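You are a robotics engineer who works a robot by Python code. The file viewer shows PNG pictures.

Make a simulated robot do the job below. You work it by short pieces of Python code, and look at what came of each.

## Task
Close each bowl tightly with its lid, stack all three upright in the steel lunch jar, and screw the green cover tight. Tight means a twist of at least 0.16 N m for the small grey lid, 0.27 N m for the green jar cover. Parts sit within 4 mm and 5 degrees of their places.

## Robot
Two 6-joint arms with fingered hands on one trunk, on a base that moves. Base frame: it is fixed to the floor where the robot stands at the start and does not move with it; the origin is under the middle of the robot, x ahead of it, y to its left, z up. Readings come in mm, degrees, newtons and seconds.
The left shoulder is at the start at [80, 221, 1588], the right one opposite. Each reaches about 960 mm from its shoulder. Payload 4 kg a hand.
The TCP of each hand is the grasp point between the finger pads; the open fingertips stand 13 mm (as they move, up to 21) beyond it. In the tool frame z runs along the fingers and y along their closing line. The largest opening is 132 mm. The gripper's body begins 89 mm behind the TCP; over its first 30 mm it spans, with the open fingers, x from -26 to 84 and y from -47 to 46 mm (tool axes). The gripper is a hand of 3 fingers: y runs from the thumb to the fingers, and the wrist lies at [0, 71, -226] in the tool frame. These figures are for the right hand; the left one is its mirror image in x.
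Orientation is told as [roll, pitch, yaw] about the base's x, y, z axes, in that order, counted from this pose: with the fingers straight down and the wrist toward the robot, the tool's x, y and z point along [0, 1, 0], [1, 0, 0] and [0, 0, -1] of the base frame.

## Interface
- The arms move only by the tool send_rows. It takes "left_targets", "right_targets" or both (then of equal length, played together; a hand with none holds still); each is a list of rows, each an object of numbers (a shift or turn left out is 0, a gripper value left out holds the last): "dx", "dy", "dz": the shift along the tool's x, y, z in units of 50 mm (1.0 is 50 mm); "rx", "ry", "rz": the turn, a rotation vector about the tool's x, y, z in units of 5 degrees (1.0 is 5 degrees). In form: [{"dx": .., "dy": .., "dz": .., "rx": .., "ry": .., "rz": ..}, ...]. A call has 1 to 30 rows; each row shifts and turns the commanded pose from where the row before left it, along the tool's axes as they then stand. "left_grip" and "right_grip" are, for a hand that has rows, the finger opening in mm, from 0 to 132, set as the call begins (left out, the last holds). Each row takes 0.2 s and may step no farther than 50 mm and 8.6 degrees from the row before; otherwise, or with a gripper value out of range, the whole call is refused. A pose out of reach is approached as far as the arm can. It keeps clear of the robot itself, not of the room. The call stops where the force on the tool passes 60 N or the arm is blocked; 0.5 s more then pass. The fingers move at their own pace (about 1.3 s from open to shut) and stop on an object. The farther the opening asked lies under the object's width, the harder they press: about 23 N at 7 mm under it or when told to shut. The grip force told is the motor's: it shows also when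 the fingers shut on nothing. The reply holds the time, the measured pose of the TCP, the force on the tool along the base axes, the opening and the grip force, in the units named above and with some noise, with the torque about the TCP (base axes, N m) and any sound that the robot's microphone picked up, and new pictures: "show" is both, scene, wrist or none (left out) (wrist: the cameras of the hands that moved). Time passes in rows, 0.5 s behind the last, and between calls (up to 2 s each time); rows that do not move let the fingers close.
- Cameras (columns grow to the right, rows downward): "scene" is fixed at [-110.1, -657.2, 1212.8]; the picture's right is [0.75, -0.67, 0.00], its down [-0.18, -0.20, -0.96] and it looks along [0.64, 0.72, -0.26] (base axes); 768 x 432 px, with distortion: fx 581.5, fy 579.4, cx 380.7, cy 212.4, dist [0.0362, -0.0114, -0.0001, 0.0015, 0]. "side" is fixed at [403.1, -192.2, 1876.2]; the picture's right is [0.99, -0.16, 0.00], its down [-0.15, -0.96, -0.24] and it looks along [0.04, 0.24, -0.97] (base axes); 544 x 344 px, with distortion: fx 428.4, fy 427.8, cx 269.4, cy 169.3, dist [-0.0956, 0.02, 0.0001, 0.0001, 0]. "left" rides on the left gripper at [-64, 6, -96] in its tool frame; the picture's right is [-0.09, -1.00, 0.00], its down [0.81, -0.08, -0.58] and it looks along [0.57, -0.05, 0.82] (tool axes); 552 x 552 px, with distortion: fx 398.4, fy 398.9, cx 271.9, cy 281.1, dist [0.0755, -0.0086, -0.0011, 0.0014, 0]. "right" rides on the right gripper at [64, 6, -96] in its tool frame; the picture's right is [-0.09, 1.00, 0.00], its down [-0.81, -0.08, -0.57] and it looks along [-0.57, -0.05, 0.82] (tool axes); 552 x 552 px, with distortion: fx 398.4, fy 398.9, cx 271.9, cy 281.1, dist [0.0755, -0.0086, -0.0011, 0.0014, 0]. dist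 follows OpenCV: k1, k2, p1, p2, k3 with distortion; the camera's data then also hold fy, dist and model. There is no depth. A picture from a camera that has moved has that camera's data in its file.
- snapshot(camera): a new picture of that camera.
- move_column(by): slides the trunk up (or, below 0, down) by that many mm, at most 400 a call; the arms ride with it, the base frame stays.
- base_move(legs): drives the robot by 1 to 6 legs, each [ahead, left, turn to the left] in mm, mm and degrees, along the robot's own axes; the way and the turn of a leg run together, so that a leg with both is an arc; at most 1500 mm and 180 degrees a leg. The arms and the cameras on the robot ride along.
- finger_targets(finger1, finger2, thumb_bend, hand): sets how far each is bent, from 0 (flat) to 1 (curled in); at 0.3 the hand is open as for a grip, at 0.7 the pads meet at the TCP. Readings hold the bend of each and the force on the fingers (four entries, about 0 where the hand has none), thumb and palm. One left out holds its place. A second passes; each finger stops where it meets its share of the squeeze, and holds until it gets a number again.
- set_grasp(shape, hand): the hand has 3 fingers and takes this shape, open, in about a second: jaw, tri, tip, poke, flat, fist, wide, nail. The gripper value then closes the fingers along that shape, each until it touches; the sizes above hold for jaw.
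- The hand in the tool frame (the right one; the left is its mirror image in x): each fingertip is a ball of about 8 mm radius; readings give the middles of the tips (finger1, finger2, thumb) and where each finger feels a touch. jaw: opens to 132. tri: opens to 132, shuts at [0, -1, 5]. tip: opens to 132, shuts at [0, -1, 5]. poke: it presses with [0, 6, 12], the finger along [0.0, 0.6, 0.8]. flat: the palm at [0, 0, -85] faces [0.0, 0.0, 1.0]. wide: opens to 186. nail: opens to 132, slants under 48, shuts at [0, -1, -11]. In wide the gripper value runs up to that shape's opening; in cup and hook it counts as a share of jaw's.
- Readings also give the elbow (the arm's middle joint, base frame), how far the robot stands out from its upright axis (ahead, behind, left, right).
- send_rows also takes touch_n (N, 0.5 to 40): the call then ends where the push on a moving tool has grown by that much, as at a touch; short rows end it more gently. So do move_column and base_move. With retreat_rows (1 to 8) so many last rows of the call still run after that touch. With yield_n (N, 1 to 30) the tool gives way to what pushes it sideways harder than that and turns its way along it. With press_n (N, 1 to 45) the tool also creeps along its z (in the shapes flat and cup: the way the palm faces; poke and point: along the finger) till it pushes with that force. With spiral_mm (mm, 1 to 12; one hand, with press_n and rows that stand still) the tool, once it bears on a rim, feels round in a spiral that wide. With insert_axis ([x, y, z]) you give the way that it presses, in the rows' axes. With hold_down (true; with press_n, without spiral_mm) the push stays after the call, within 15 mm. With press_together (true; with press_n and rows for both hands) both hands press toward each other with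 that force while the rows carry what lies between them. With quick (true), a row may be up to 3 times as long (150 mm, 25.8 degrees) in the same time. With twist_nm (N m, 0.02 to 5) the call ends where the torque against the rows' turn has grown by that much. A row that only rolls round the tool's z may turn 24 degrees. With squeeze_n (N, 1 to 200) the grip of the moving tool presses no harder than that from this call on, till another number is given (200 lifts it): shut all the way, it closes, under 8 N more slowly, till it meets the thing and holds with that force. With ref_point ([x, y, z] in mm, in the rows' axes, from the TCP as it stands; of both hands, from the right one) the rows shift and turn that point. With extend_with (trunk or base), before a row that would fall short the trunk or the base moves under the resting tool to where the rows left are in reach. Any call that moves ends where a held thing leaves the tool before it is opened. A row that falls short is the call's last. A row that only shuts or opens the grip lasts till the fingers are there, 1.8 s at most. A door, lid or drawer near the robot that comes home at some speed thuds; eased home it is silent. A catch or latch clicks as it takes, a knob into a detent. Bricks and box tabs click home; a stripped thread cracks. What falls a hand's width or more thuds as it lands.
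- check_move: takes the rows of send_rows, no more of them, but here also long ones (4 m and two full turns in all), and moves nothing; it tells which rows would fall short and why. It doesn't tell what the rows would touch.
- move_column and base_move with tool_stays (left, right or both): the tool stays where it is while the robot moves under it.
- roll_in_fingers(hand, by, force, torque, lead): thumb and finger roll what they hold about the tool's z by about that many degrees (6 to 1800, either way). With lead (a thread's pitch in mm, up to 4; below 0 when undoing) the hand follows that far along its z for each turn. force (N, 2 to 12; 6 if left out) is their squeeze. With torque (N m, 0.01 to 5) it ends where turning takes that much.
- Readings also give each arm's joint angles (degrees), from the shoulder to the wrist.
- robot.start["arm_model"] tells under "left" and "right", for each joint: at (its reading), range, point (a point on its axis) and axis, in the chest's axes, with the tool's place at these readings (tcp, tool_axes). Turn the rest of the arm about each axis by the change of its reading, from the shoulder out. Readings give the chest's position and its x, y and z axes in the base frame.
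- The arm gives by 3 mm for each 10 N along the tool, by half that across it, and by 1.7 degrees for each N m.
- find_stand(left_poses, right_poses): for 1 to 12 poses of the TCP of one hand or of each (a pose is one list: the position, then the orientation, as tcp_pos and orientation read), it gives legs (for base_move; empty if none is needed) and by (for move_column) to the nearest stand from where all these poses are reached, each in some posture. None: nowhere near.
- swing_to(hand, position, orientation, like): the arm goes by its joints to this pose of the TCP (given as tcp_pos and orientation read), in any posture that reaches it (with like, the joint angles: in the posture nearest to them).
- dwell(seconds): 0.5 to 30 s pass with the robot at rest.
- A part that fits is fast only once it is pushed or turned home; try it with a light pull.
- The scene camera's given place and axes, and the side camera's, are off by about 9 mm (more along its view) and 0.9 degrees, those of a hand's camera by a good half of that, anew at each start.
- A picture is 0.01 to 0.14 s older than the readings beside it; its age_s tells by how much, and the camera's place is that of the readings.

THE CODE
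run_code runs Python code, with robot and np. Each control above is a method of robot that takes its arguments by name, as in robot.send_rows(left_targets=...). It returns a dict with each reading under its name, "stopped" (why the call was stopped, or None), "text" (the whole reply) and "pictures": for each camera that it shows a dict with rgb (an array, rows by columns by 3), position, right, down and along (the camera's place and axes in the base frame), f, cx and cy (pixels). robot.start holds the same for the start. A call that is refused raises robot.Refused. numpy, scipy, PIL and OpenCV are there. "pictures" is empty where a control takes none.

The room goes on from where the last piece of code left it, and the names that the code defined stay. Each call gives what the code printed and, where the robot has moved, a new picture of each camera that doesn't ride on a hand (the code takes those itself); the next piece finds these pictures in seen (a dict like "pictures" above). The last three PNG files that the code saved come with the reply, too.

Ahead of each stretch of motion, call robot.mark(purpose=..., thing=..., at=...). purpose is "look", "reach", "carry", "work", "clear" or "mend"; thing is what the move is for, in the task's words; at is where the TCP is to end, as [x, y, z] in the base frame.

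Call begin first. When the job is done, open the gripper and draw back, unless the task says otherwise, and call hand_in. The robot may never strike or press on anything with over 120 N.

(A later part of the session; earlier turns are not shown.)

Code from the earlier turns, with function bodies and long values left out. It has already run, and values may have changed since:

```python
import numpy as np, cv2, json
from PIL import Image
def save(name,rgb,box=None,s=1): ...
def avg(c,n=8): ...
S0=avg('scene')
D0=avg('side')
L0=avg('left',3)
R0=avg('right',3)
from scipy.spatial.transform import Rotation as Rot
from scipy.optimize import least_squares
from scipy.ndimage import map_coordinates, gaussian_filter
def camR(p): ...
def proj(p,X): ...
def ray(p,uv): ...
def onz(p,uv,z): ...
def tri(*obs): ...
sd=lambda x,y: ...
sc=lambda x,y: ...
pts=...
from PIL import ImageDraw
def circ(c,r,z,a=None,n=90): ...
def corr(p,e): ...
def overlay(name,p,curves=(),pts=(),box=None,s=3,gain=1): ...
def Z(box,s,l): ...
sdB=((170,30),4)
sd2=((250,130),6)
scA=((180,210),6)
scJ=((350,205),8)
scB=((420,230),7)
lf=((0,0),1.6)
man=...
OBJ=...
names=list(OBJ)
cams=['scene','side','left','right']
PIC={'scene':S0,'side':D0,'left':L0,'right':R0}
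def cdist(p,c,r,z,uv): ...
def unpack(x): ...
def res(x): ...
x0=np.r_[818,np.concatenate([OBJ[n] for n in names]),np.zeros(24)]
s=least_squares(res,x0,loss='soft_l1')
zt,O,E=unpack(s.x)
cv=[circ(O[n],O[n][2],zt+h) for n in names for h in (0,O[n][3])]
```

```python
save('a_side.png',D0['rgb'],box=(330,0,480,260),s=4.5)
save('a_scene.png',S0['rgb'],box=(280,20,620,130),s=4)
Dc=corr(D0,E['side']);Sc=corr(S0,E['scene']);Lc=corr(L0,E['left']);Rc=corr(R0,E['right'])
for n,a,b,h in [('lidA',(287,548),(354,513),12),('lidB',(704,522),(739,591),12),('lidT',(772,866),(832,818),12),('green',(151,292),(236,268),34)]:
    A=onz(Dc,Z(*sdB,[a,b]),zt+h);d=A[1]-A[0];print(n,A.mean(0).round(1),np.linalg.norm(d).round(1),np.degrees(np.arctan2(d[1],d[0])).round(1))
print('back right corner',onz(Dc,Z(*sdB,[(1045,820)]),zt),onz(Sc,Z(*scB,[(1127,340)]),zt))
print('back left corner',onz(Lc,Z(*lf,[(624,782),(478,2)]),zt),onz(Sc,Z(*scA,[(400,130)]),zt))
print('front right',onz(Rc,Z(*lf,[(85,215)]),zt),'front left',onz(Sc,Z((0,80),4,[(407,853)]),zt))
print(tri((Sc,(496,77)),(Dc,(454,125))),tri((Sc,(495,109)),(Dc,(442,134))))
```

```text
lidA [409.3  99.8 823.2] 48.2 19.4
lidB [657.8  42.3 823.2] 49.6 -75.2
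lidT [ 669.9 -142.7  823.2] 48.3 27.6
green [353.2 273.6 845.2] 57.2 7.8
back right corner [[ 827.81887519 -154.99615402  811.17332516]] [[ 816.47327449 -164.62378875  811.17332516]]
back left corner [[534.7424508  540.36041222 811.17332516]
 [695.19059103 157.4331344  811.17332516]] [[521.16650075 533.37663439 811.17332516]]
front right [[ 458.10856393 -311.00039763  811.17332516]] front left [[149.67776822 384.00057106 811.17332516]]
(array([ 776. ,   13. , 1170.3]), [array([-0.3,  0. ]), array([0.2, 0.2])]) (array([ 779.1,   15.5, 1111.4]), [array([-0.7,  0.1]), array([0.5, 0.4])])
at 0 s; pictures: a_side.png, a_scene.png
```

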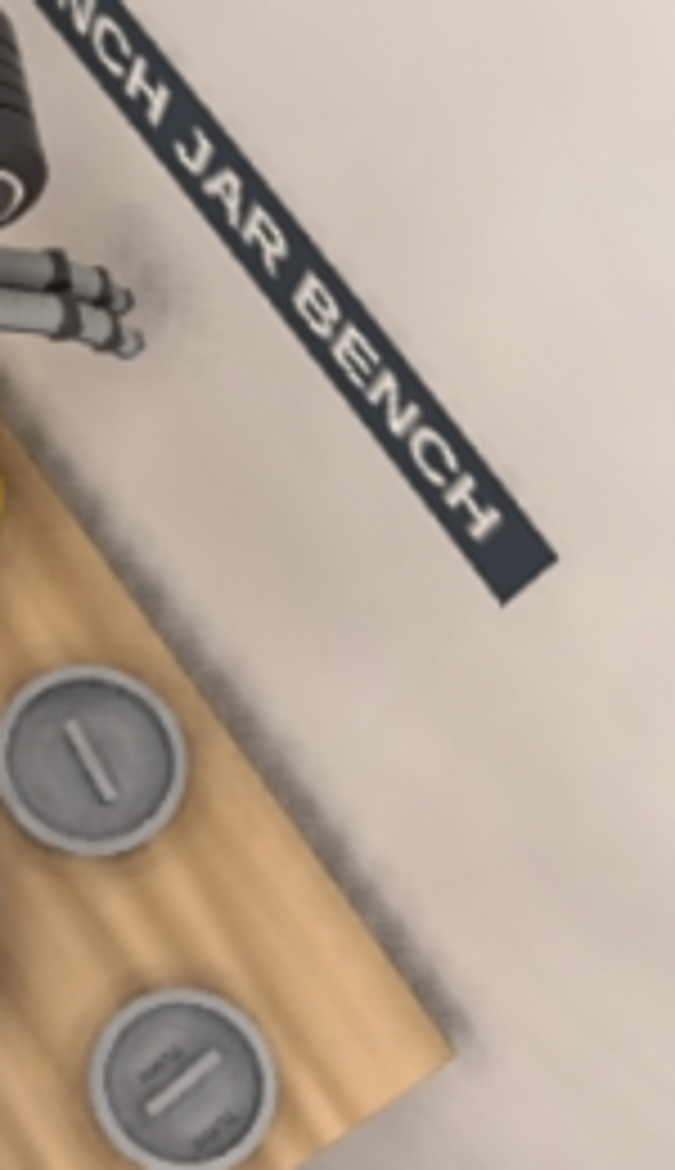

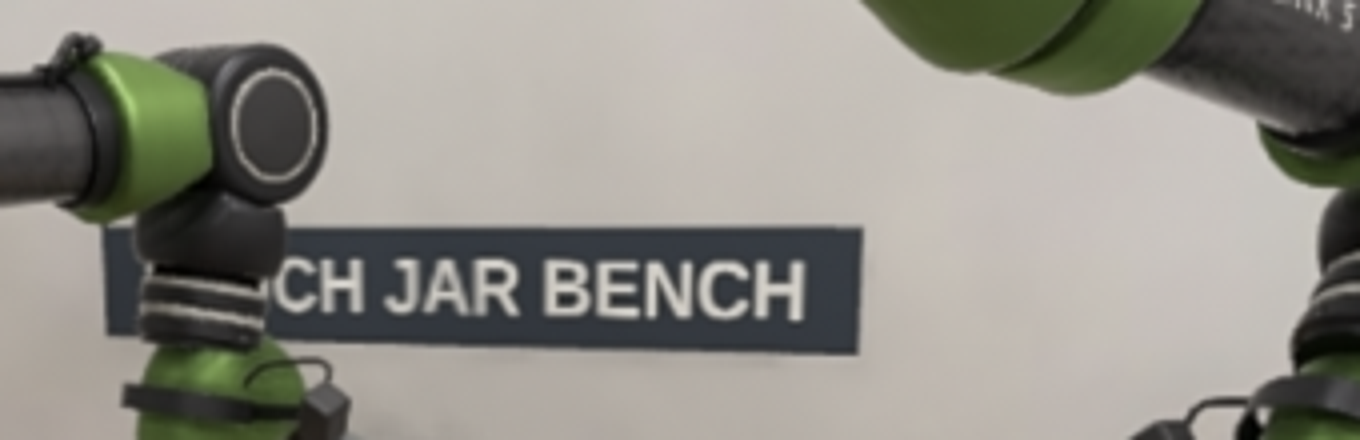

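```python
AM=robot.start['arm_model']; B0=np.array([[0,1,0],[1,0,0],[0,0,-1.]]).T
def Rrpy(o): return Rot.from_euler('xyz',o,degrees=True).as_matrix()@B0
def rpyR(R): return Rot.from_matrix(R@B0.T).as_euler('xyz',degrees=True)
def rotm(a,t):
    x,y,z=a;K=np.array([[0,-z,y],[z,0,-x],[-y,x,0]]);return np.eye(3)+np.sin(t)*K+(1-np.cos(t))*K@K
JI=[0,1,3,4,5,6]
ARM={}
for h in('left','right'):
    m=AM[h];ax=np.array(m['axis'])[JI];ax/=np.linalg.norm(ax,axis=1)[:,None]
    T=np.array(m['tool_axes']).T;u,_,vt=np.linalg.svd(T)
    ARM[h]=dict(ax=ax,pt=np.array(m['point'])[JI],at=np.array(m['at'])[JI],rg=np.array(m['range'])[JI],tcp=np.array(m['tcp']),T=u@vt)
def fk(h,q,chest=(5,0,1585)):
    a=ARM[h];R=np.eye(3);t=np.zeros(3);pts=[];axs=[]
    for i in range(6):
        pts.append(R@a['pt'][i]+t+chest);axs.append(R@a['ax'][i])
        Q=rotm(a['ax'][i],np.radians(q[i]-a['at'][i]));t=t+R@(a['pt'][i]-Q@a['pt'][i]);R=R@Q
    return R@a['tcp']+t+chest,R@a['T'],np.array(pts),np.array(axs)
def ik(h,p,R,q0,chest=(5,0,1585),n=60):
    q=np.array(q0,float)
    for i in range(n):
        P_,R_,pts,axs=fk(h,q,chest);e=np.r_[(p-P_)/300,Rot.from_matrix(R@R_.T).as_rotvec()]
        if np.abs(e).max()<1e-4: return q,True
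        J=np.r_[np.cross(axs,P_-pts).T/300,axs.T];dq=np.linalg.solve(J.T@J+1e-4*np.eye(6),J.T@e)
        q+=np.degrees(dq*min(1,.3/np.abs(dq).max()))
    return q,False
def margin(h,q): rg=ARM[h]['rg'];return np.minimum(q-rg[:,0],rg[:,1]-q).min()
def iks(h,p,R,chest):
    out=[]
    for s in ([0,30,50,0,-100,0],[0,30,50,90,-70,120],[0,30,50,-90,-70,-120],[0,30,50,0,-40,170],[0,30,50,0,60,0],[0,30,50,90,60,0],[0,30,50,-90,60,0]):
        q,ok=ik(h,np.array(p,float),R,s,chest)
        if not ok or q[2]<0: continue
        q=(q+180)%360-180
        for qq in (q,(q*[1,1,1,1,-1,1]+[0,0,0,180,0,180]+180)%360-180):
            if not any(np.abs(qq-o).max()<2 for o in out): out.append(qq)
        break
    return sorted(out,key=lambda q:q[4])
np.set_printoptions(suppress=True,linewidth=170,precision=1)
def scan(h,p,cz,ys=range(-180,180,15)):
    s='';s2=''
    for y in ys:
        o=iks(h,p,Rrpy([0,0,y]),(5,0,cz))
        s+=('%4d'%margin(h,o[0]) if o else '   .');s2+=('%4d'%margin(h,o[1]) if o else '   .')
    return s,s2
print(' '*22+''.join('%4d'%y for y in range(-180,180,15)))
for h,n,p in [('right','lidB',(658,43,828)),('left','lidB',(658,43,828)),('left','blue',(501,-210,858)),('right','blue',(501,-210,858)),('right','lidT',(671,-143,828)),('left','yellow',(577,213,845)),('left','lidA',(409,103,828)),('right','lidA',(409,103,853)),('left','jar',(503,-36,965)),('right','jar',(503,-36,965))]:
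    for cz in (1585,1500,1400,1300):
        a,b=scan(h,p,cz);print('%-6s%-8s%6d  '%(h,n,cz)+a)
    print()
```

```text
-180-165-150-135-120-105 -90 -75 -60 -45 -30 -15   0  15  30  45  60  75  90 105 120 135 150 165
right lidB      1585     .   .   .   .   .   .   .   .   .   .   .   .   .   .   .   .   .   .   .   .   .   .   .   .
right lidB      1500     .  13   6   .   .   .   .   .   .   .   .   .   .   .   .   .   .   .   .   .   .   .   .   .
right lidB      1400    27   6   0  21  40  45  37  22   .   .   .   .   .   .   .   .   .   .   .   .   .  34  43  45
right lidB      1300    20   3  -1  15  32  36  29  21  15  10   .   .   .   .   .   .   .   .   9  13  20  27  34  36

left  lidB      1585     .   .   .   .   .   .   .   .   .   .   .   .   .   .   .   .   .   .   .   .   .   .   .   .
left  lidB      1500    25  33  24   .   .   .   .   .   .   .   .   .   .   .   .   .   .   .   .   .  27  35  17  -3
left  lidB      1400    15  34  48  40  33  26  19   .   .   .   .   .   .   .   .   .  24  28  35  42  47  29  10  -4
left  lidB      1300    11  27  34  27  19  12   5   0  -4  -6  -6  -5  -6  -5  -3   1   7  14  21  29  36  23   6  -5

left  blue      1585     .   .   .   .   .   .   .   .   .   .   .   .   .   .   .   .   .   .   .   .   .   .   .   .
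left  blue      1500    41  32   .   .   .   .   .   .   .   .   .   .   .   .   .   .  15  33  41  38  16  -6  18  40
left  blue      1400    44  36  29  21  16  13   .   .   .   .   .   .   .  13  16  22  29  37  44  28  10  -6  12  30
left  blue      1300    30  24  16   9   1  -4  -9 -12 -14 -15 -14 -12  -9  -3   2   9  17  24  31  22   7  -7   8  24

right blue      1585    -5  18  42  60  51  42  33  26  20  15  12  11  10  11  12  15  19  24  32  40  49  59  46  23
right blue      1500    -5  12  33  49  39  30  21  12   5   0  -4  -7  -8  -8  -5  -1   4  11  19  28  38  47  37  17
right blue      1400    -6   8  26  35  26  17   8   0  -8 -15 -20 -24 -26 -25 -21 -16  -9  -1   6  15  24  33  29  12
right blue      1300    -6   5  19  20  13   5  -3 -11 -19 -27 -34 -39 -41 -40 -35 -28 -21 -13  -4   3  11  19  22   8

right lidT      1585     .   .   .   .   .   .   .   .   .   .   .   .   .   .   .   .   .   .   .   .   .   .   .   .
right lidT      1500     6   6  33  36  27   .   .   .   .   .   .   .   .   .   .   .   .   .   .   .   .  27  36  33
right lidT      1400     2   2  22  40  44  36  29  23  19   .   .   .   .   .   .   .   .  19  23  29  36  44  40  22
right lidT      1300     0   0  17  32  31  23  15   8   1  -3  -7 -10 -10 -10 -10  -7  -3   1   8  15  23  31  32  17

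left  yellow    1585    -5  25  50  46  41  32  16   .   .   .   .   .   .   .   .   .   .   .  20  34  41  47  47  22
left  yellow    1500    -6  17  37  52  43  34  26  19  13   9   7   6   6   6   7  10  14  20  27  35  44  52  35  14
left  yellow    1400    -6  12  29  38  30  21  12   4  -2  -8 -13 -15 -16 -15 -12  -7  -1   5  13  22  31  39  27   9
left  yellow    1300    -7   8  23  24  17   9   1  -6 -14 -21 -27 -31 -32 -31 -26 -20 -13  -5   2  10  18  25  21   6

left  lidA      1585    34  56  59  49  39  31  24  18  14  11   9   9  10  12  16  22  28  36  45  55  58  43  15   3
left  lidA      1500    25  45  48  37  28  19  10   4  -1  -5  -7  -7  -6  -2   1   8  16  24  34  44  51  33  10   0
left  lidA      1400    19  32  34  25  15   6  -2 -10 -16 -21 -24 -24 -22 -18 -12  -5   2  11  21  31  33  25   6  -1
left  lidA      1300    13  19  20  11   2  -6 -14 -22 -30 -36 -40 -41 -38 -32 -25 -17  -9   0   8  17  19  18   3  -2

right lidA      1585    55  45  21  -7  22  46  59  53  44  36  30  27   .   .   .   .   .   .   .  27  31  37  45  53
right lidA      1500    50  35  14  -7  15  35  50  40  31  23  15   8   3   0  -2  -3  -2   0   3   8  15  23  32  41
right lidA      1400    36  27  10  -7  11  28  36  27  18  10   1  -5 -12 -17 -21 -22 -20 -17 -12  -5   2  10  19  28
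right lidA      1300    22  21   6  -7   7  21  22  14   6  -1  -9 -17 -25 -31 -36 -37 -35 -31 -24 -17  -9  -1   7  15

left  jar       1585    34  47  38  29  21  13   7   1  -1  -3  -4  -3  -1   2   8  14  22  31  39  48  31  11  -5  15
left  jar       1500    28  35  27  18  10   1  -5 -11 -16 -19 -20 -19 -15 -10  -4   3  11  20  28  36  25   8  -6  11
left  jar       1400    22  21  14   6  -1  -9 -17 -24 -30 -34 -35 -34 -29 -23 -15  -7   0   8  16  22  19   5  -6   8
left  jar       1300    13   8   3  -3 -10 -18 -26 -34 -41 -47 -49 -46 -40 -32 -24 -17  -9  -2   4   9  13   2  -6   4

right jar       1585    25   4   1  22  40  42  33  24  16   8   1  -3  -6  -8  -8  -7  -3   0   7  14  23  32  41  43
right jar       1500    20   2   0  17  33  31  22  13   5  -2 -10 -16 -21 -23 -23 -21 -17 -11  -4   3  12  21  29  35
right jar       1400    14   0  -1  12  24  17  10   2  -6 -14 -22 -29 -35 -38 -39 -35 -30 -23 -15  -7   0   9  16  23
right jar       1300     9  -1  -3   8   9   4  -1  -8 -15 -23 -31 -39 -46 -52 -52 -47 -40 -32 -24 -16  -9  -2   3   8
at 0 s; pictures: none, as the robot has not moved
```

```python
st=robot.start
def toolpts(h,r,X): return np.array(r[h+'_tcp_pos'])+np.atleast_2d(X)@Rrpy(r[h+'_orientation']).T
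def marks(h,r):
    s=1 if h=='right' else -1
    return [toolpts(h,r,[[0,0,0],[64*s,6,-96],[0,0,-85],[0,71,-226],[0,0,-138],[-28*s,0,-138],[-50*s,0,-138]]),toolpts(h,r,r[h+'_fingertips'])]
overlay('a1.png',Sc,marks('right',st),box=(540,10,720,260),s=5,gain=1.3)
overlay('a2.png',Sc,marks('left',st),box=(290,20,410,210),s=6,gain=1.3)
overlay('a3.png',Dc,marks('left',st)+marks('right',st),box=(260,0,380,110),s=8,gain=1.3)
ps=np.array([robot.snapshot(camera='left')['pictures']['left']['position'] for i in range(8)]);print(ps.std(0),ps.mean(0))
r=robot.snapshot(camera='left');print(r.keys())
```

```text
[0. 0. 0.] [ 566.6  155.6 1074.5]
dict_keys(['stopped', 'text', 'taken', 'pictures'])
at 0 s; pictures: a1.png, a2.png, a3.png
```

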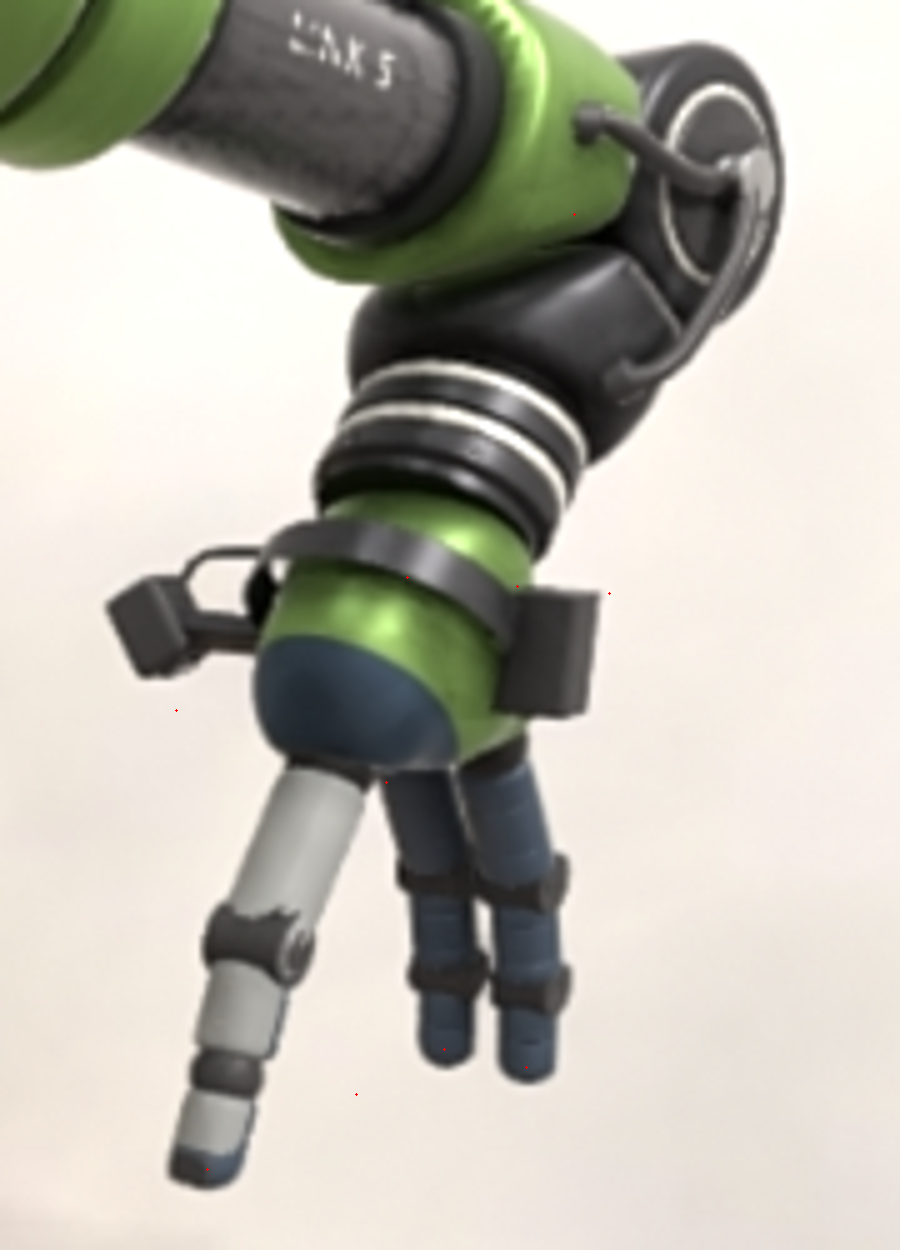

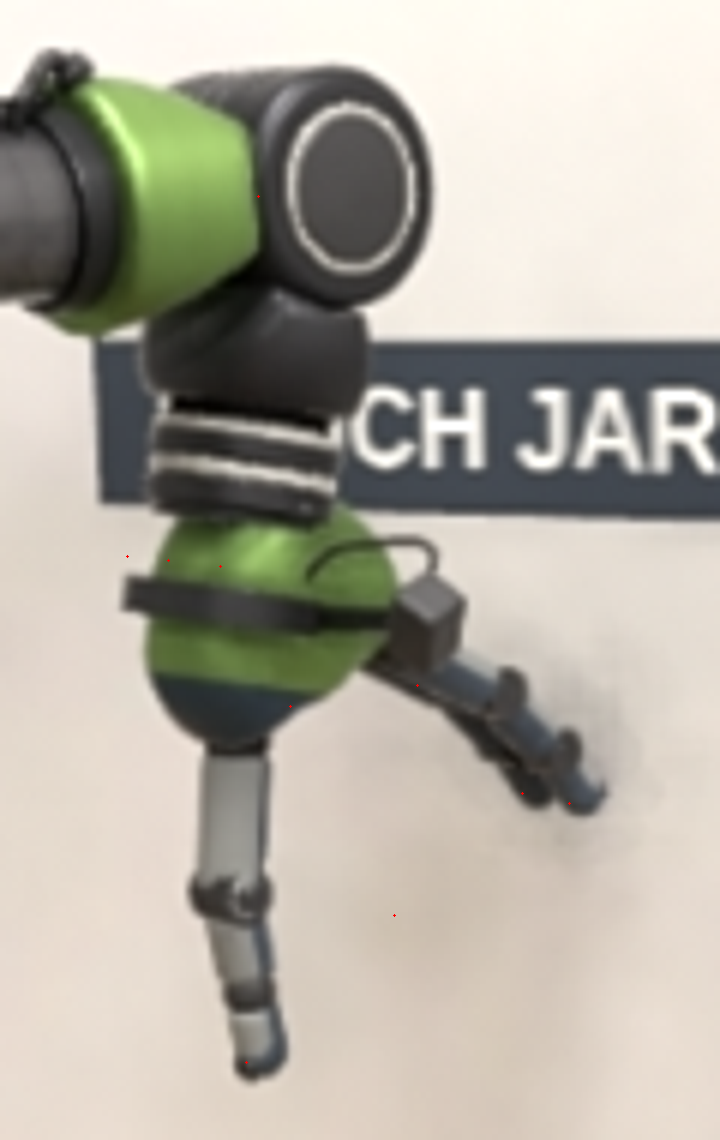

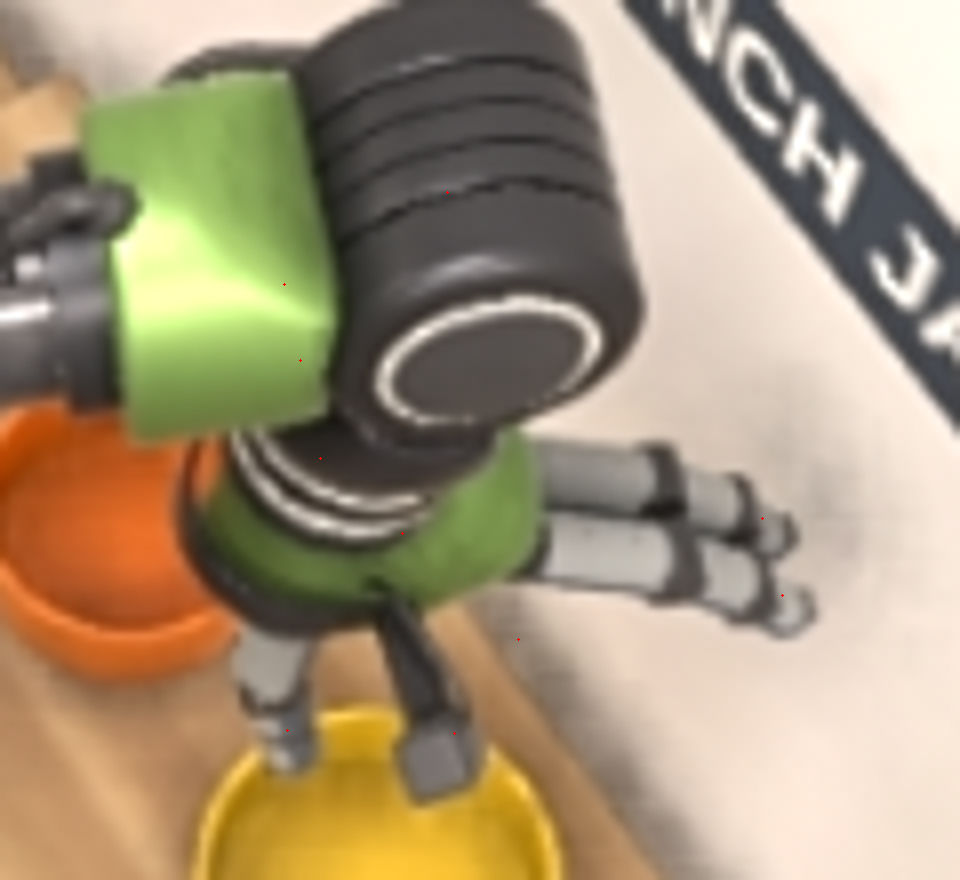

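```python
from scipy.interpolate import PchipInterpolator
LAST=dict(robot.start); YAW={'left':0.,'right':0.}; LOG=[]
NW=np.array([.921,.389,0]);WALL=720.
def upd(r,show=True):
    LAST.update({k:v for k,v in r.items() if k not in('pictures',)});LOG.append({k:v for k,v in r.items() if k!='pictures'})
    return r
def cur(h):
    o=np.array(LAST[h+'_orientation'],float);o[2]=YAW[h]+(o[2]-YAW[h]+180)%360-180
    return np.r_[LAST[h+'_tcp_pos'],o]
def rep(r,hs=('left','right')):
    print('t',r.get('time_s'),'stopped:',r['stopped'],'| chest z',r['chest position'][2])
    for h in hs:
        print(' ',h,r[h+'_tcp_pos'],r[h+'_orientation'],'F',r[h+'_wrist_force'],'T',r[h+'_wrist_torque'],'open',r[h+'_opening'],'grip',r[h+'_grasp_force'],'ff',r[h+'_finger forces'])
        print('     tips',r[h+'_fingertips'],'q',r[h+'_joint angles'])
    ex={k:v for k,v in r.items() if k not in robot.start and k!='pictures'}
    if ex: print('  extra',ex)
def poses(h,wps,v=38,w=7.6,n=None,start=None,ramp=2.5):
    W=np.array([cur(h) if start is None else start]+[list(x) for x in wps],float)
    c=[max(np.linalg.norm(b[:3]-a[:3])/v,np.degrees(Rot.from_matrix(Rrpy(b[3:])@Rrpy(a[3:]).T).magnitude())/w,np.abs(b[3:]-a[3:]).max()/w,1e-3) for a,b in zip(W[:-1],W[1:])]
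    s=np.r_[0,np.cumsum(c)]
    f=PchipInterpolator(s,W) if len(W)>2 else (lambda x:W[0]+np.outer(x/s[-1],W[1]-W[0]))
    ss=np.linspace(0,s[-1],400);Q=f(ss);Rs=Rot.from_euler('xyz',Q[:,3:],degrees=True)
    dc=np.maximum(np.linalg.norm(np.diff(Q[:,:3],axis=0),axis=1)/v,np.degrees((Rs[1:]*Rs[:-1].inv()).magnitude())/w)+1e-9
    L=np.r_[0,np.cumsum(dc)]
    prof=lambda N:np.minimum(1,np.minimum(np.arange(1,N+1),np.arange(N,0,-1))/ramp)
    if n is None:
        n=1
        while prof(n).sum()<L[-1]: n+=1
    t=np.cumsum(prof(n));t=t/t[-1]*L[-1]
    return np.r_[W[:1],f(np.interp(t,L,ss))]
def torows(Q):
    rows=[]
    for a,b in zip(Q[:-1],Q[1:]):
        Ra,Rb=Rrpy(a[3:]),Rrpy(b[3:]);d=Ra.T@(b[:3]-a[:3])/50;r=np.degrees(Rot.from_matrix(Ra.T@Rb).as_rotvec())/5
        rows.append(dict(zip(('dx','dy','dz','rx','ry','rz'),[float(round(x,5)) for x in np.r_[d,r]])))
    return rows
def handsph(h,Qp,op=30):
    s=1 if h=='right' else -1;yt=op/2+8
    L=[(0,20,-110,29),(0,-20,-110,29),(72*s,6,-106,18),(60*s,6,-125,14),(45*s,6,-112,10),(-38*s,0,-112,14),(-38*s,0,-130,14),(0,12,-150,38),(0,40,-185,42),(0,71,-226,58)]
    for t in(0,.33,.66,1):
        y=(1-t)*yt+t*30+ (12 if 0<t<1 else 0);z=5-95*t;rr=8+4*(t>0)
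        L+=[(12,y,z,rr),(-12,y,z,rr),(0,-y,z,rr)]
    L=np.array(L,float);return Qp[:3]+L[:,:3]@Rrpy(Qp[3:]).T,L[:,3]
def cyl(C,r,c,R,top):
    dr=np.linalg.norm(C[:,:2]-c[:2],axis=1)-R;dz=C[:,2]-top
    return (np.where((dr>0)&(dz>0),np.hypot(dr,dz),np.maximum(dr,dz))-r).min()
def audit(h,Q,op=30,cz=None,skip=(),q0=None):
    ch=np.array(LAST['chest position'],float)+[1.5,0,-5]
    if cz: ch[2]=cz-5
    q=np.array(LAST[h+'_joint angles'])[JI] if q0 is None else q0;ms=[];cl={}
    for p in Q:
        q,ok=ik(h,p[:3],Rrpy(p[3:]),q,ch);ms.append(int(margin(h,q)) if ok else -99)
        C,r=handsph(h,p,op);d={'wall':(WALL-C@NW-r).min(),'table':(C[:,2]-r-zt).min()}
        for n in O:
            if n not in skip: d[n]=cyl(C,r,O[n],O[n][2],zt+O[n][3]+(16 if n=='green' else 0))
        for k in d: cl[k]=min(cl.get(k,1e9),d[k])
    print(h,len(Q)-1,'rows; margins',ms,'q end',q.round(0));print('   clear',{k:int(v) for k,v in cl.items() if v<60});return q
def go(left=None,right=None,**kw):
    a={}
    for h,Q in(('left',left),('right',right)):
        if Q is not None: a[h+'_targets']=torows(Q)
    r=robot.send_rows(**a,**kw)
    for h,Q in(('left',left),('right',right)):
        if Q is not None: YAW[h]=Q[-1][5]
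    return upd(r)
def chk(left=None,right=None):
    a={h+'_targets':torows(Q) for h,Q in(('left',left),('right',right)) if Q is not None}
    print(robot.check_move(**a)['text'])
Q=poses('left',[(500,170,975,0,-10,-35),(409,101,925,0,0,-70.6)])
audit('left',Q,op=132);chk(left=Q)
```

```text
left 12 rows; margins [9, 7, 3, 0, -2, -4, -5, -6, -5, -4, -2, -1, 0] q end [ -28.    3.   83.  -29. -115.  -48.]
   clear {'wall': 2, 'jar': 17}
left hand would fall short: row 4, 5, 6, 7 (row 4: joint 5 at its end (1 is at the shoulder); short by 11.0 mm and 4.0 degrees; another posture of the arm reaches the last pose; with extend_with the robot looks for a place from which the rows are in reach)
left fingertips at the last pose, as now bent (base frame): [[422.0, 28.0, 921.0], [445.0, 36.0, 921.0], [384.0, 172.0, 922.0]]
at 0 s; pictures: scene, side
```

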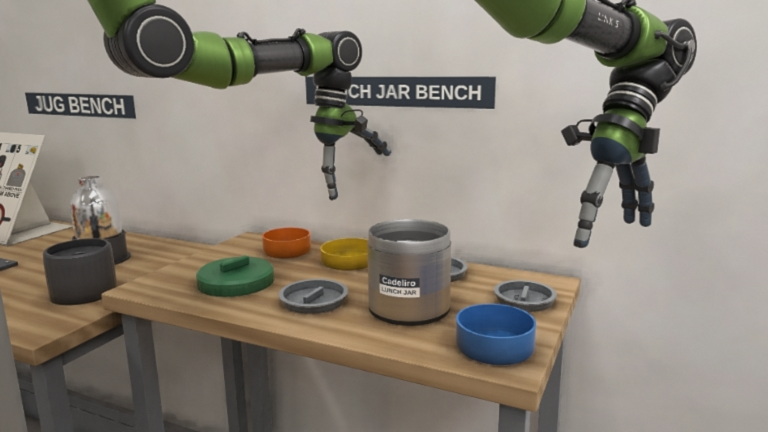

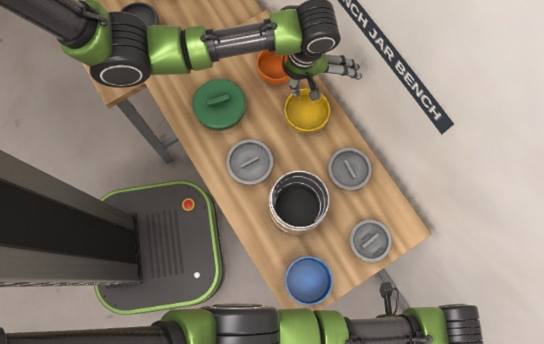

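```python
Q=poses('left',[(510,172,968,0,-24,-32),(420,108,918,0,-6,-68)])
audit('left',Q,op=60)
c=robot.check_move(left_targets=torows(Q));print(c['text'])
if 'fall short' not in c['text']:
    robot.mark(purpose='reach',thing='large grey lid',at=[409,101,828])
    r=go(left=Q,left_grip=22);rep(r,['left'])
    L1=avg('left',3);save('a1.png',L1['rgb'],s=2)
    S1=avg('scene',4);D1=avg('side',4);st1=dict(LAST)
```

```text
left 12 rows; margins [9, 8, 7, 7, 6, 5, 5, 5, 5, 4, 4, 4, 4] q end [ -24.    2.   85.  -25. -110.  -48.]
   clear {'wall': 31, 'jar': 43}
every row is in reach
left fingertips at the last pose, as now bent (base frame): [[437.0, 35.0, 922.0], [459.0, 44.0, 922.0], [392.0, 177.0, 908.0]]
t 3.5 stopped: None | chest z 1588.2
  left [420.1, 109.1, 918.6] [0.0, -6.0, -68.1] F [0.2, -0.5, -0.3] T [-0.02, -0.01, 0.02] open 23.4 grip 0.1 ff [0.1, 0.0, 0.0, 0.0, 0.0, 0.1]
     tips [[-12.0, 18.5, 4.7], [12.1, 19.5, 5.1], [0.1, -19.8, 4.0]] q [-23.6, 1.7, 0.0, 84.2, -24.7, -109.6, -47.9]
  extra {"left joints allow a turn about the tool's z of": [120.0, -10.0]}
at 4 s; pictures: scene, side, a1.png
```

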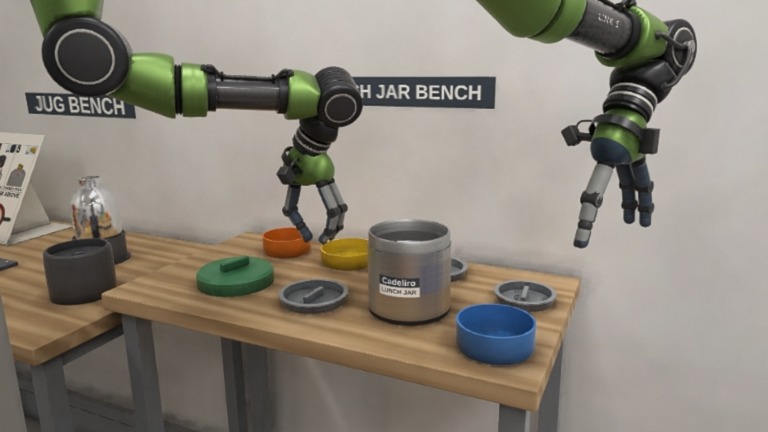

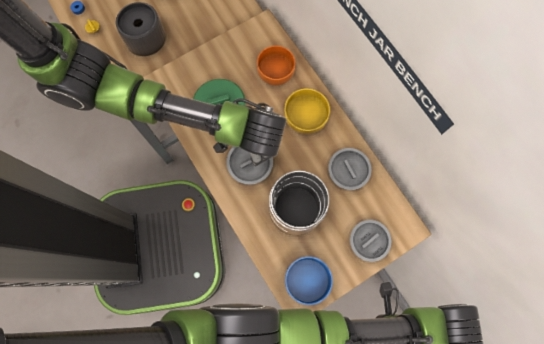

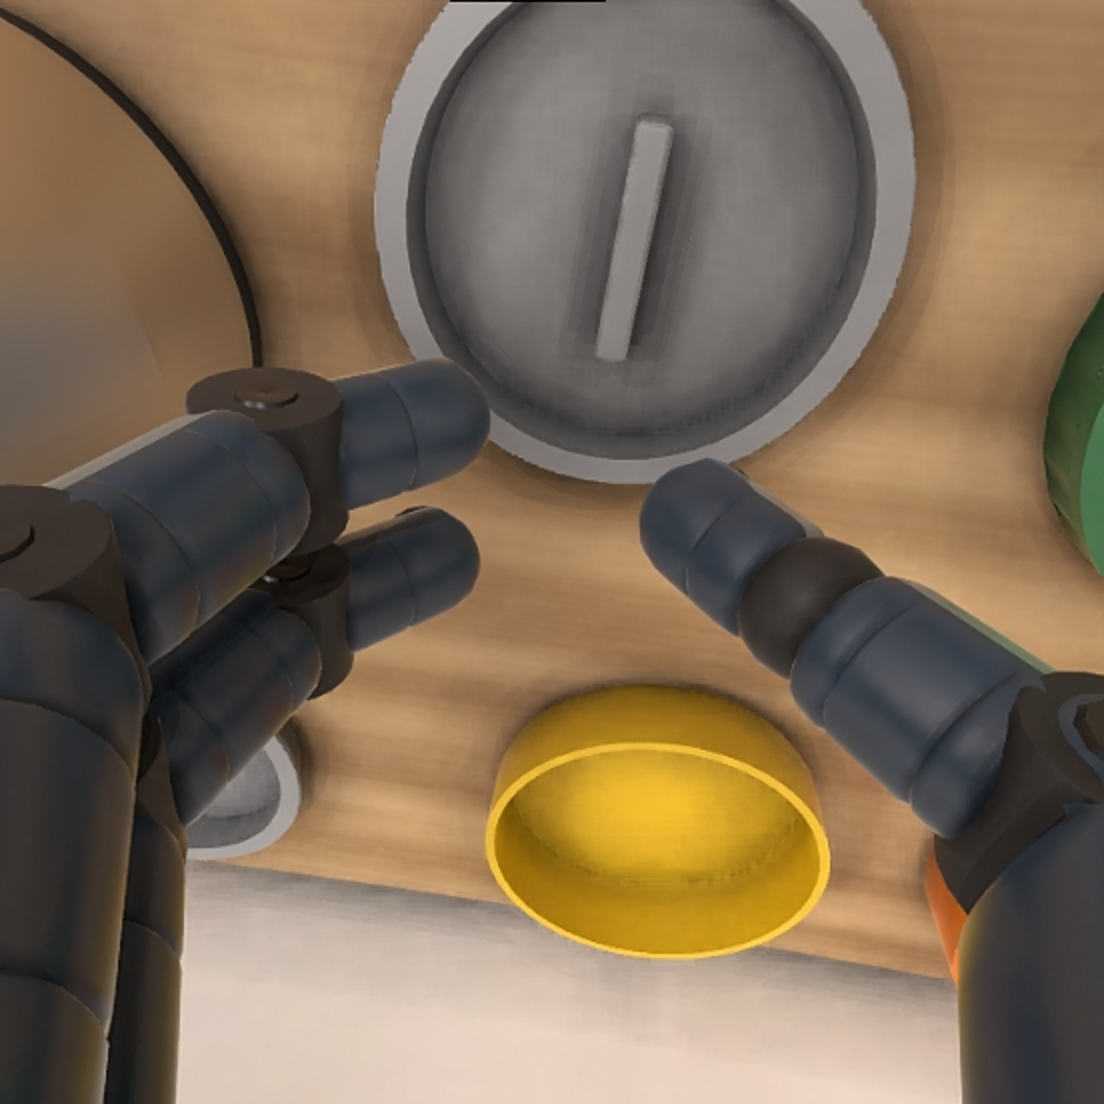

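```python
def snapn(p,u,nrm,k=3,sig=.7):
    if '_g' not in p: p['_g']=gaussian_filter(np.asarray(p['rgb'],float),(sig,sig,0))
    g=p['_g'];ts=np.arange(-k-.5,k+.51,.25);P_=u[:,None,:]+ts[None,:,None]*nrm[:,None,:]
    v=np.stack([map_coordinates(g[...,i],[P_[...,1],P_[...,0]],order=3,mode='nearest',prefilter=False) for i in range(3)],-1)
    d=np.linalg.norm(v[:,4:]-v[:,:-4],axis=-1);tt=ts[2:-2];j=d.argmax(1);ok=(j>0)&(j<d.shape[1]-1);jj=np.clip(j,1,d.shape[1]-2);I=np.arange(len(u))
    a,b,c=d[I,jj-1],d[I,jj],d[I,jj+1];t=tt[jj]+.25*.5*(a-c)/(a-2*b+c-1e-9)
    H,W=g.shape[:2];ok&=(u[:,0]>4)&(u[:,0]<W-5)&(u[:,1]>5)&(u[:,1]<H-5)&(b>4)
    return u+t[:,None]*nrm,ok
def fitc(p,uv,z,r=None,x0=None):
    X=onz(p,uv,z)[:,:2]
    if x0 is None:
        s=np.linalg.lstsq(np.c_[2*X,np.ones(len(X))],(X**2).sum(1),rcond=None)[0];x0=np.r_[s[:2],np.sqrt(s[2]+s[0]**2+s[1]**2)]
    f=lambda x:np.r_[cdist(p,x,x[2],z,uv),0 if r is None else (x[2]-r)*10]
    return least_squares(f,x0,loss='soft_l1',f_scale=.3).x
def trace(p,seeds,z,r=None,k=3,closed=False,n=150,tol=.6):
    segs=seeds if isinstance(seeds,list) else [seeds]
    x=fitc(p,np.concatenate(segs),z,r);A=[]
    for sg in segs:
        X=onz(p,sg,z);a=np.unwrap(np.arctan2(X[:,1]-x[1],X[:,0]-x[0]))
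        A.append(np.arange(0,2*np.pi,2*np.pi/n) if closed else np.arange(a.min(),a.max(),2*np.pi/n))
    a=np.concatenate(A)
    for kk in (k,min(k,1.5)):
        u=proj(p,circ(x,x[2],z,a));t=proj(p,circ(x,x[2],z,a+1e-4))-u;t/=np.linalg.norm(t,axis=1)[:,None]
        e,ok=snapn(p,u,np.c_[t[:,1],-t[:,0]],kk);e=e[ok];x=fitc(p,e,z,r,x)
    d=cdist(p,x,x[2],z,e);return e[np.abs(d)<max(tol,2*np.median(np.abs(d)))]
z2=lambda l,s=2:Z((0,0),s,l)
# parameter table
PAR={'zt':zt}
for n in names:
    PAR[n+'.x'],PAR[n+'.y'],PAR[n+'.r'],PAR[n+'.h']=O[n]
for n in('lidA','lidB','lidT'): PAR[n+'.ri']=O[n][2]-7
for n in('yellow','blue','orange','jar'): PAR[n+'.ri']=O[n][2]-2.5
PAR['jar.rb']=66.;PAR['green.rb']=70.;PAR['0']=0.
for c in cams:
    for i in range(6): PAR[f'{c}{i}']=E[c][i]
EE=lambda c,P=None:np.array([(P or PAR)[f'{c}{i}'] for i in range(6)])
CC=lambda p,c:corr(p,EE(c))
OBS=[]  # (cam,pic,obj,rkey,hkey,uv,sigma)
def addobs(c,p,obj,rk,hk,seeds,sig=None,snap=True,place=None,**kw):
    hk_=obj+'.'+hk if hk!='0' else '0'
    uv=trace(CC(p,c),seeds,PAR['zt']+PAR[hk_],**kw) if snap else seeds
    OBS.append((c,p,place or obj,obj+'.'+rk,hk_,uv,sig or .35*np.sqrt(max(1,len(uv)/8))));return uv
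for c,k,uv in man:
    if c in('scene','side'):
        n,w=k.split('_');addobs(c,PIC[c],n,'rb' if (w=='b' and n=='jar') else 'r','h' if w=='t' else '0',uv,sig=.6,snap=False)
addobs('side',D1,'orange','r','h',np.array([(257.0,62.8),(295.3,62.5),(276,45.5)]),sig=1.,snap=False)
e0=[addobs('left',L0,'yellow','r','h',z2([(870,29),(810,24),(640,93),(565,255),(620,372),(748,415),(870,385)],1.6)),
addobs('left',L0,'yellow','ri','h',z2([(870,48),(810,40),(648,101),(574,255),(626,365),(748,408),(870,377)],1.6)),
addobs('left',L0,'orange','r','h',z2([(820,545),(735,526),(629,598),(690,694),(810,730)],1.6),k=2)]
e1=[addobs('left',L1,'lidA','r','h',[z2([(440,12),(374,210),(430,370)]),z2([(510,448),(630,484)]),z2([(760,452),(915,180),(868,12)])]),
addobs('left',L1,'lidA','ri','h',[z2([(500,12),(406,215),(445,350)]),z2([(510,420),(630,460),(760,420),(877,190),(805,14)])]),
addobs('left',L1,'yellow','r','h',z2([(486,840),(640,742),(830,862),(680,960),(520,908)]),closed=True,k=1.5),
addobs('left',L1,'yellow','r','0',z2([(520,730),(570,697),(640,685),(720,698),(790,740)]),k=2),
addobs('left',L1,'jar','rb','0',z2([(20,15),(130,105),(220,215),(262,340)]),k=2.5)]
e2=[addobs('right',R0,'blue','r','h',z2([(8,66),(100,87),(170,62),(212,8)],1.6))]
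PTS=[] # (cam,pic,X,uv,sigma)
def addtips(c,p,h,r,uv,sig):
    for X,u in zip(toolpts(h,r,r[h+'_fingertips']),uv):
        if u is not None: PTS.append((c,p,X,np.array(u),sig))
a=Z((540,10),5,[(445,1040),(527,1055),(205,1158)]);addtips('scene',S0,'right',st,a,.7)
a=Z((290,20),6,[(583,792),(537,787),(260,1055)]);addtips('scene',S0,'left',st,a,.7)
a=Z((260,0),8,[(790,612),(770,535),(290,750)]);addtips('side',D0,'left',st,a,.7)
PRI={'lidB.ri':(PAR['lidB.ri'],3)}
EXTRA=[]
def solve(free=None,verbose=True):
    keys=[k for k in PAR if k!='0'] if free is None else free;P0=dict(PAR)
    def f(x,parts=False):
        P=dict(PAR);P.update(zip(keys,x));out=[];cache={}
        def cp(c,p):
            if id(p) not in cache: cache[id(p)]=corr(p,EE(c,P))
            return cache[id(p)]
        for c,p,o,rk,hk,uv,sg in OBS: out.append(cdist(cp(c,p),(P[o+'.x'],P[o+'.y']),P[rk],P['zt']+P[hk],uv)/(1 if parts else sg))
        for c,p,X,u,sg in PTS: out.append((proj(cp(c,p),X)[0]-u)/(1 if parts else sg))
        if parts: return out
        for c in cams:
            s=(5,5,12,.6,.6,.6) if c in('scene','side') else (3,3,5,.4,.4,.4);out.append(EE(c,P)/s)
        out.append([(P['lidB.h']-P['lidA.h'])/.3,(P['lidT.h']-P['lidA.h'])/1.]+[g(P) for g in EXTRA])
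        out.append([(P[k]-P0[k])/50 for k in keys]);return np.concatenate(out)
    s=least_squares(f,[PAR[k] for k in keys],loss='soft_l1',max_nfev=25);PAR.update(zip(keys,s.x))
    global zt,SD;zt=PAR['zt'];SD=dict(zip(keys,np.sqrt(np.diag(np.linalg.inv(s.jac.T@s.jac)))))
    for n in names: O[n]=np.array([PAR[n+'.'+k] for k in 'xyrh'])
    if verbose:
        print('cost',round(s.cost,1),'zt %.1f±%.1f'%(zt,SD.get('zt',0)))
        for n in sorted({k.split('.')[0] for k in keys if '.' in k}): print(' ',n,{k.split('.')[1]:'%.1f±%.1f'%(PAR[k],SD[k]) for k in keys if k.startswith(n+'.')})
        for c in cams: print(' ',c,np.round(EE(c),2).tolist())
        rr=f(s.x,True);print('  rms',[(o[0],o[3],round(float(np.sqrt((x**2).mean())),2)) for o,x in zip(OBS,rr) if o[0] in('left','right')]);print('  pts',[x.round(1).tolist() for x in rr[len(OBS):]])
solve()
tips=lambda h,r:[toolpts(h,r,r[h+'_fingertips'])]
def ballring(p,X,r=8):
    d=X-p['position'];d/=np.linalg.norm(d);a=np.cross(d,[0,0,1.]);a/=np.linalg.norm(a);b=np.cross(d,a);t=np.linspace(0,2*np.pi,40)[:,None];return X+r*(a*np.cos(t)+b*np.sin(t))
balls=lambda p,h,r:[ballring(p,X) for X in tips(h,r)[0]]
pc=CC(L1,'left');overlay('a1.png',pc,balls(pc,'left',st1),e1,s=2)
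pc=CC(L0,'left');overlay('a2.png',pc,balls(pc,'left',st),e0,s=2)
```

```text
cost 54.3 zt 805.1±1.2
  blue {'x': '502.1±1.9', 'y': '-207.8±1.2', 'r': '55.9±0.5', 'h': '38.5±1.1', 'ri': '53.0±50.0'}
  green {'x': '352.0±1.3', 'y': '280.2±1.9', 'r': '70.9±0.8', 'h': '18.6±1.6', 'rb': '70.0±50.0'}
  jar {'x': '504.1±1.4', 'y': '-29.8±1.0', 'r': '66.3±0.6', 'h': '134.1±1.2', 'ri': '63.1±50.0', 'rb': '69.0±0.8'}
  lidA {'x': '408.1±1.0', 'y': '109.0±0.8', 'r': '60.0±0.3', 'h': '11.0±0.9', 'ri': '52.7±0.3'}
  lidB {'x': '660.0±1.7', 'y': '49.2±1.5', 'r': '56.3±0.8', 'h': '11.0±0.9', 'ri': '48.6±50.0'}
  lidT {'x': '674.2±2.0', 'y': '-139.4±1.4', 'r': '52.3±0.6', 'h': '11.1±1.1', 'ri': '44.7±50.0'}
  orange {'x': '521.5±0.5', 'y': '366.3±1.0', 'r': '52.3±0.3', 'h': '33.2±1.2', 'ri': '48.6±50.0'}
  yellow {'x': '579.8±0.7', 'y': '220.7±0.7', 'r': '60.0±0.2', 'h': '26.1±0.3', 'ri': '56.7±0.2'}
  scene [-2.64, 1.77, -23.55, 0.13, 0.16, -0.81]
  side [-0.07, -0.62, -0.24, -0.61, -0.45, 0.04]
  left [-0.85, 2.31, 6.1, -0.2, 0.25, 0.48]
  right [3.94, -0.36, -9.06, -0.05, 0.01, -0.07]
  rms [('left', 'yellow.r', 0.09), ('left', 'yellow.ri', 0.12), ('left', 'orange.r', 0.11), ('left', 'lidA.r', 0.25), ('left', 'lidA.ri', 0.13), ('left', 'yellow.r', 0.15), ('left', 'yellow.r', 0.82), ('left', 'jar.rb', 0.21), ('right', 'blue.r', 0.19)]
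  pts [[0.1, -0.1], [0.0, 0.3], [0.9, -0.3], [-0.5, 0.9], [-0.7, 0.0], [-0.2, -0.2], [-0.9, 0.3], [-0.8, 0.3], [0.1, -0.4]]
at 4 s; pictures: a1.png, a2.png
```

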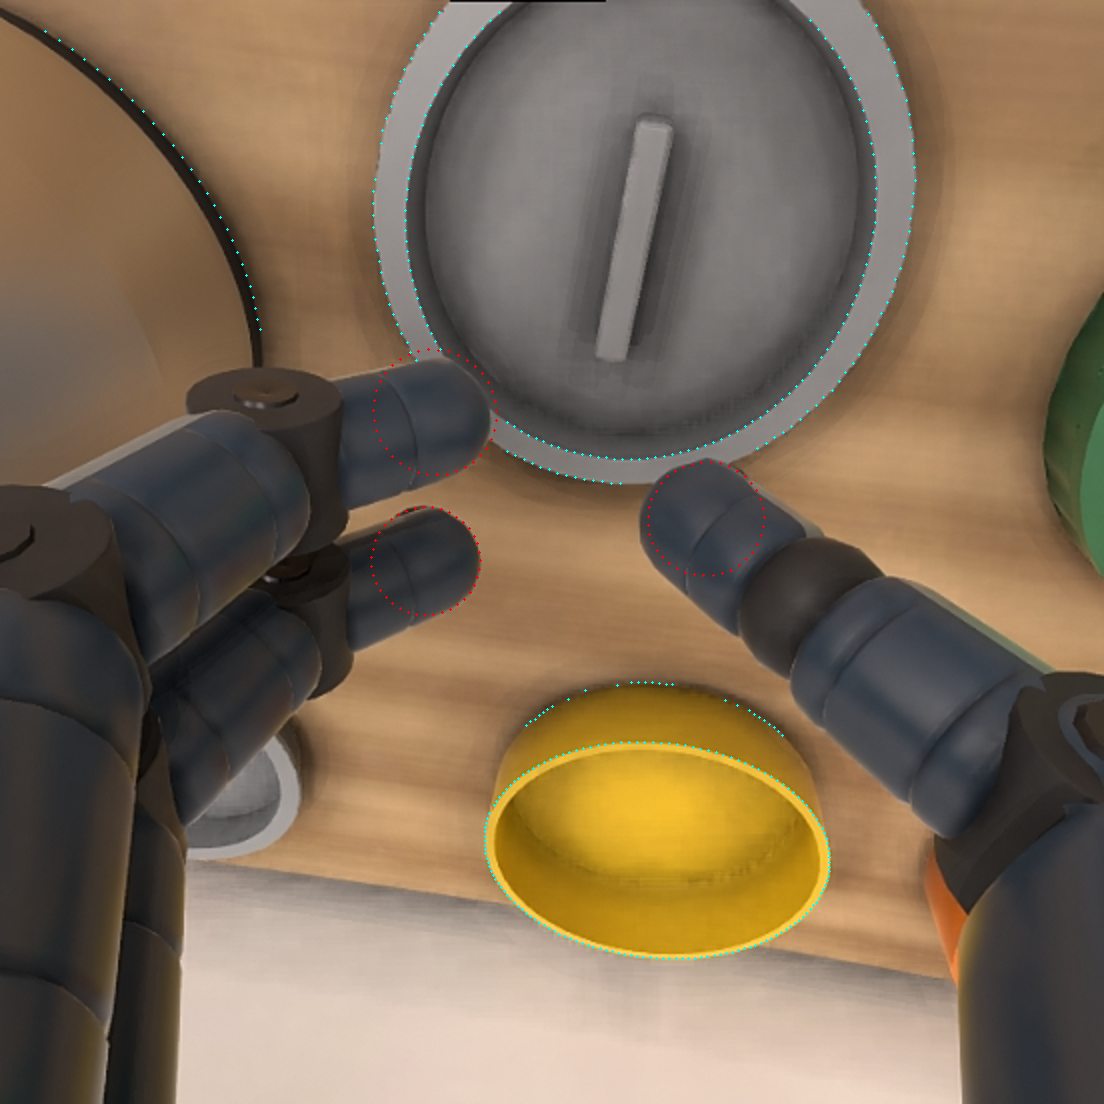

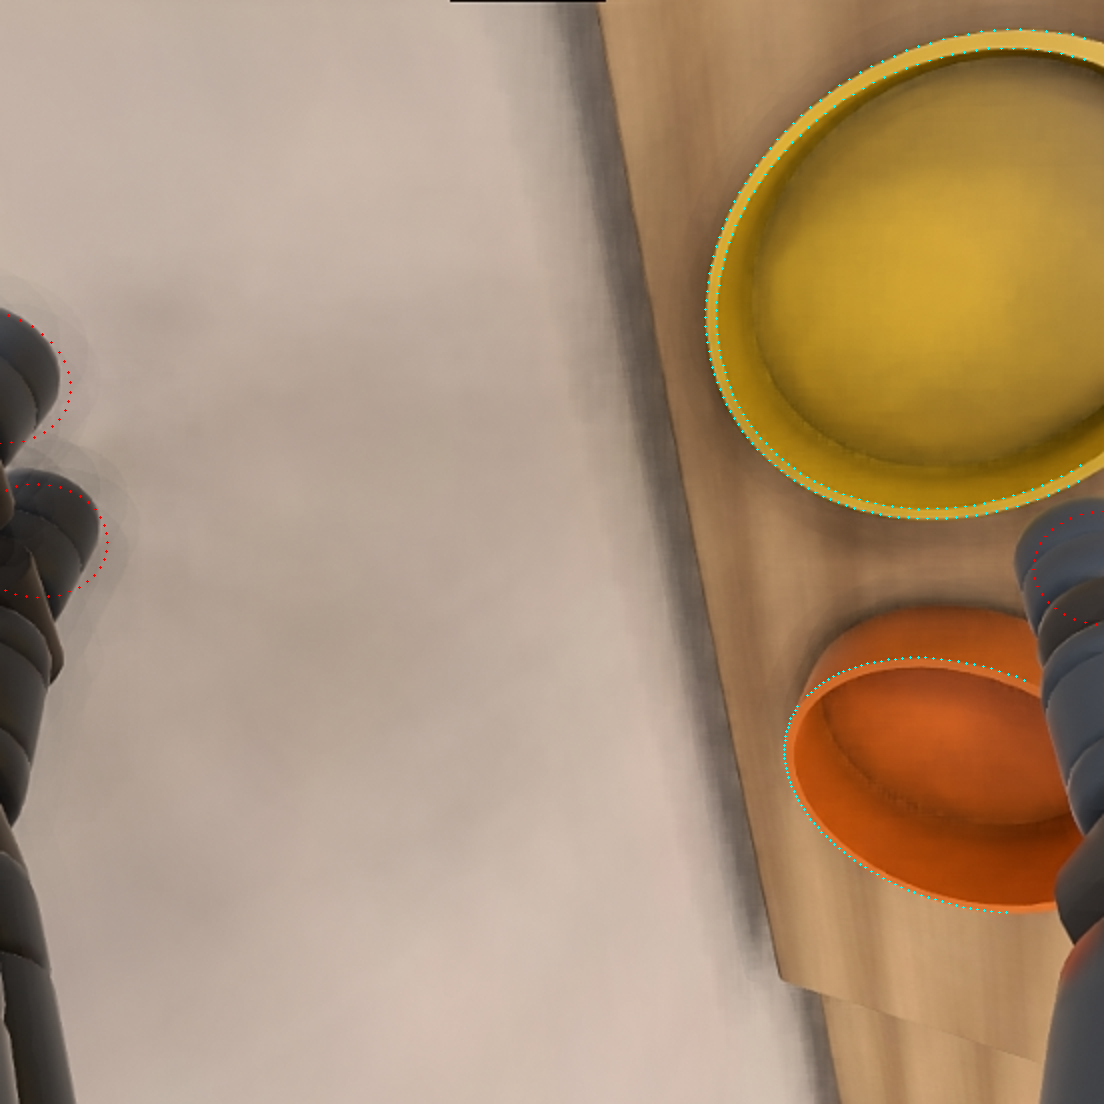

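```python
np.set_printoptions(precision=3)
for h,p,r in[('left',L0,st),('left',L1,st1),('right',R0,st),('right',avg('right',1),st1)]:
    R=Rrpy(r[h+'_orientation']);print(h,(R.T@(p['position']-r[h+'_tcp_pos'])).round(2),(camR(p)@R).round(4).ravel(),p['position'])
print(st1['right_tcp_pos'],st1['robot x, y, heading'],st1['chest position'],st1['chest axes'])
print(robot.snapshot(camera='left')['text'])
print(robot.start['pictures'].keys())
np.set_printoptions(precision=1)
```

```text
left [-64.7    8.47 -95.23] [-0.092 -0.996  0.     0.815 -0.075 -0.575  0.572 -0.053  0.818] [ 566.6  155.6 1074.5]
left [-62.76   7.48 -96.04] [-0.091 -0.996 -0.001  0.814 -0.074 -0.576  0.573 -0.053  0.818] [ 360.9   88.1 1014.9]
right [ 63.9    3.53 -95.91] [-0.092  0.996  0.001 -0.814 -0.075 -0.576 -0.574 -0.054  0.817] [ 608.5 -251.4 1081.2]
right [ 63.97   3.46 -95.9 ] [-0.092  0.996  0.    -0.813 -0.075 -0.577 -0.575 -0.053  0.817] [ 608.2 -251.6 1080.9]
[604.4, -315.4, 984.9] [-0.6, 0.4, 0.0] [4.6, -0.6, 1588.2] [[1.0, 0.0, -0.0027], [0.0, 1.0, 0.0006], [0.0027, -0.0006, 1.0]]
taken
dict_keys(['scene', 'right', 'left', 'side'])
at 4 s; pictures: none, as the robot has not moved
```

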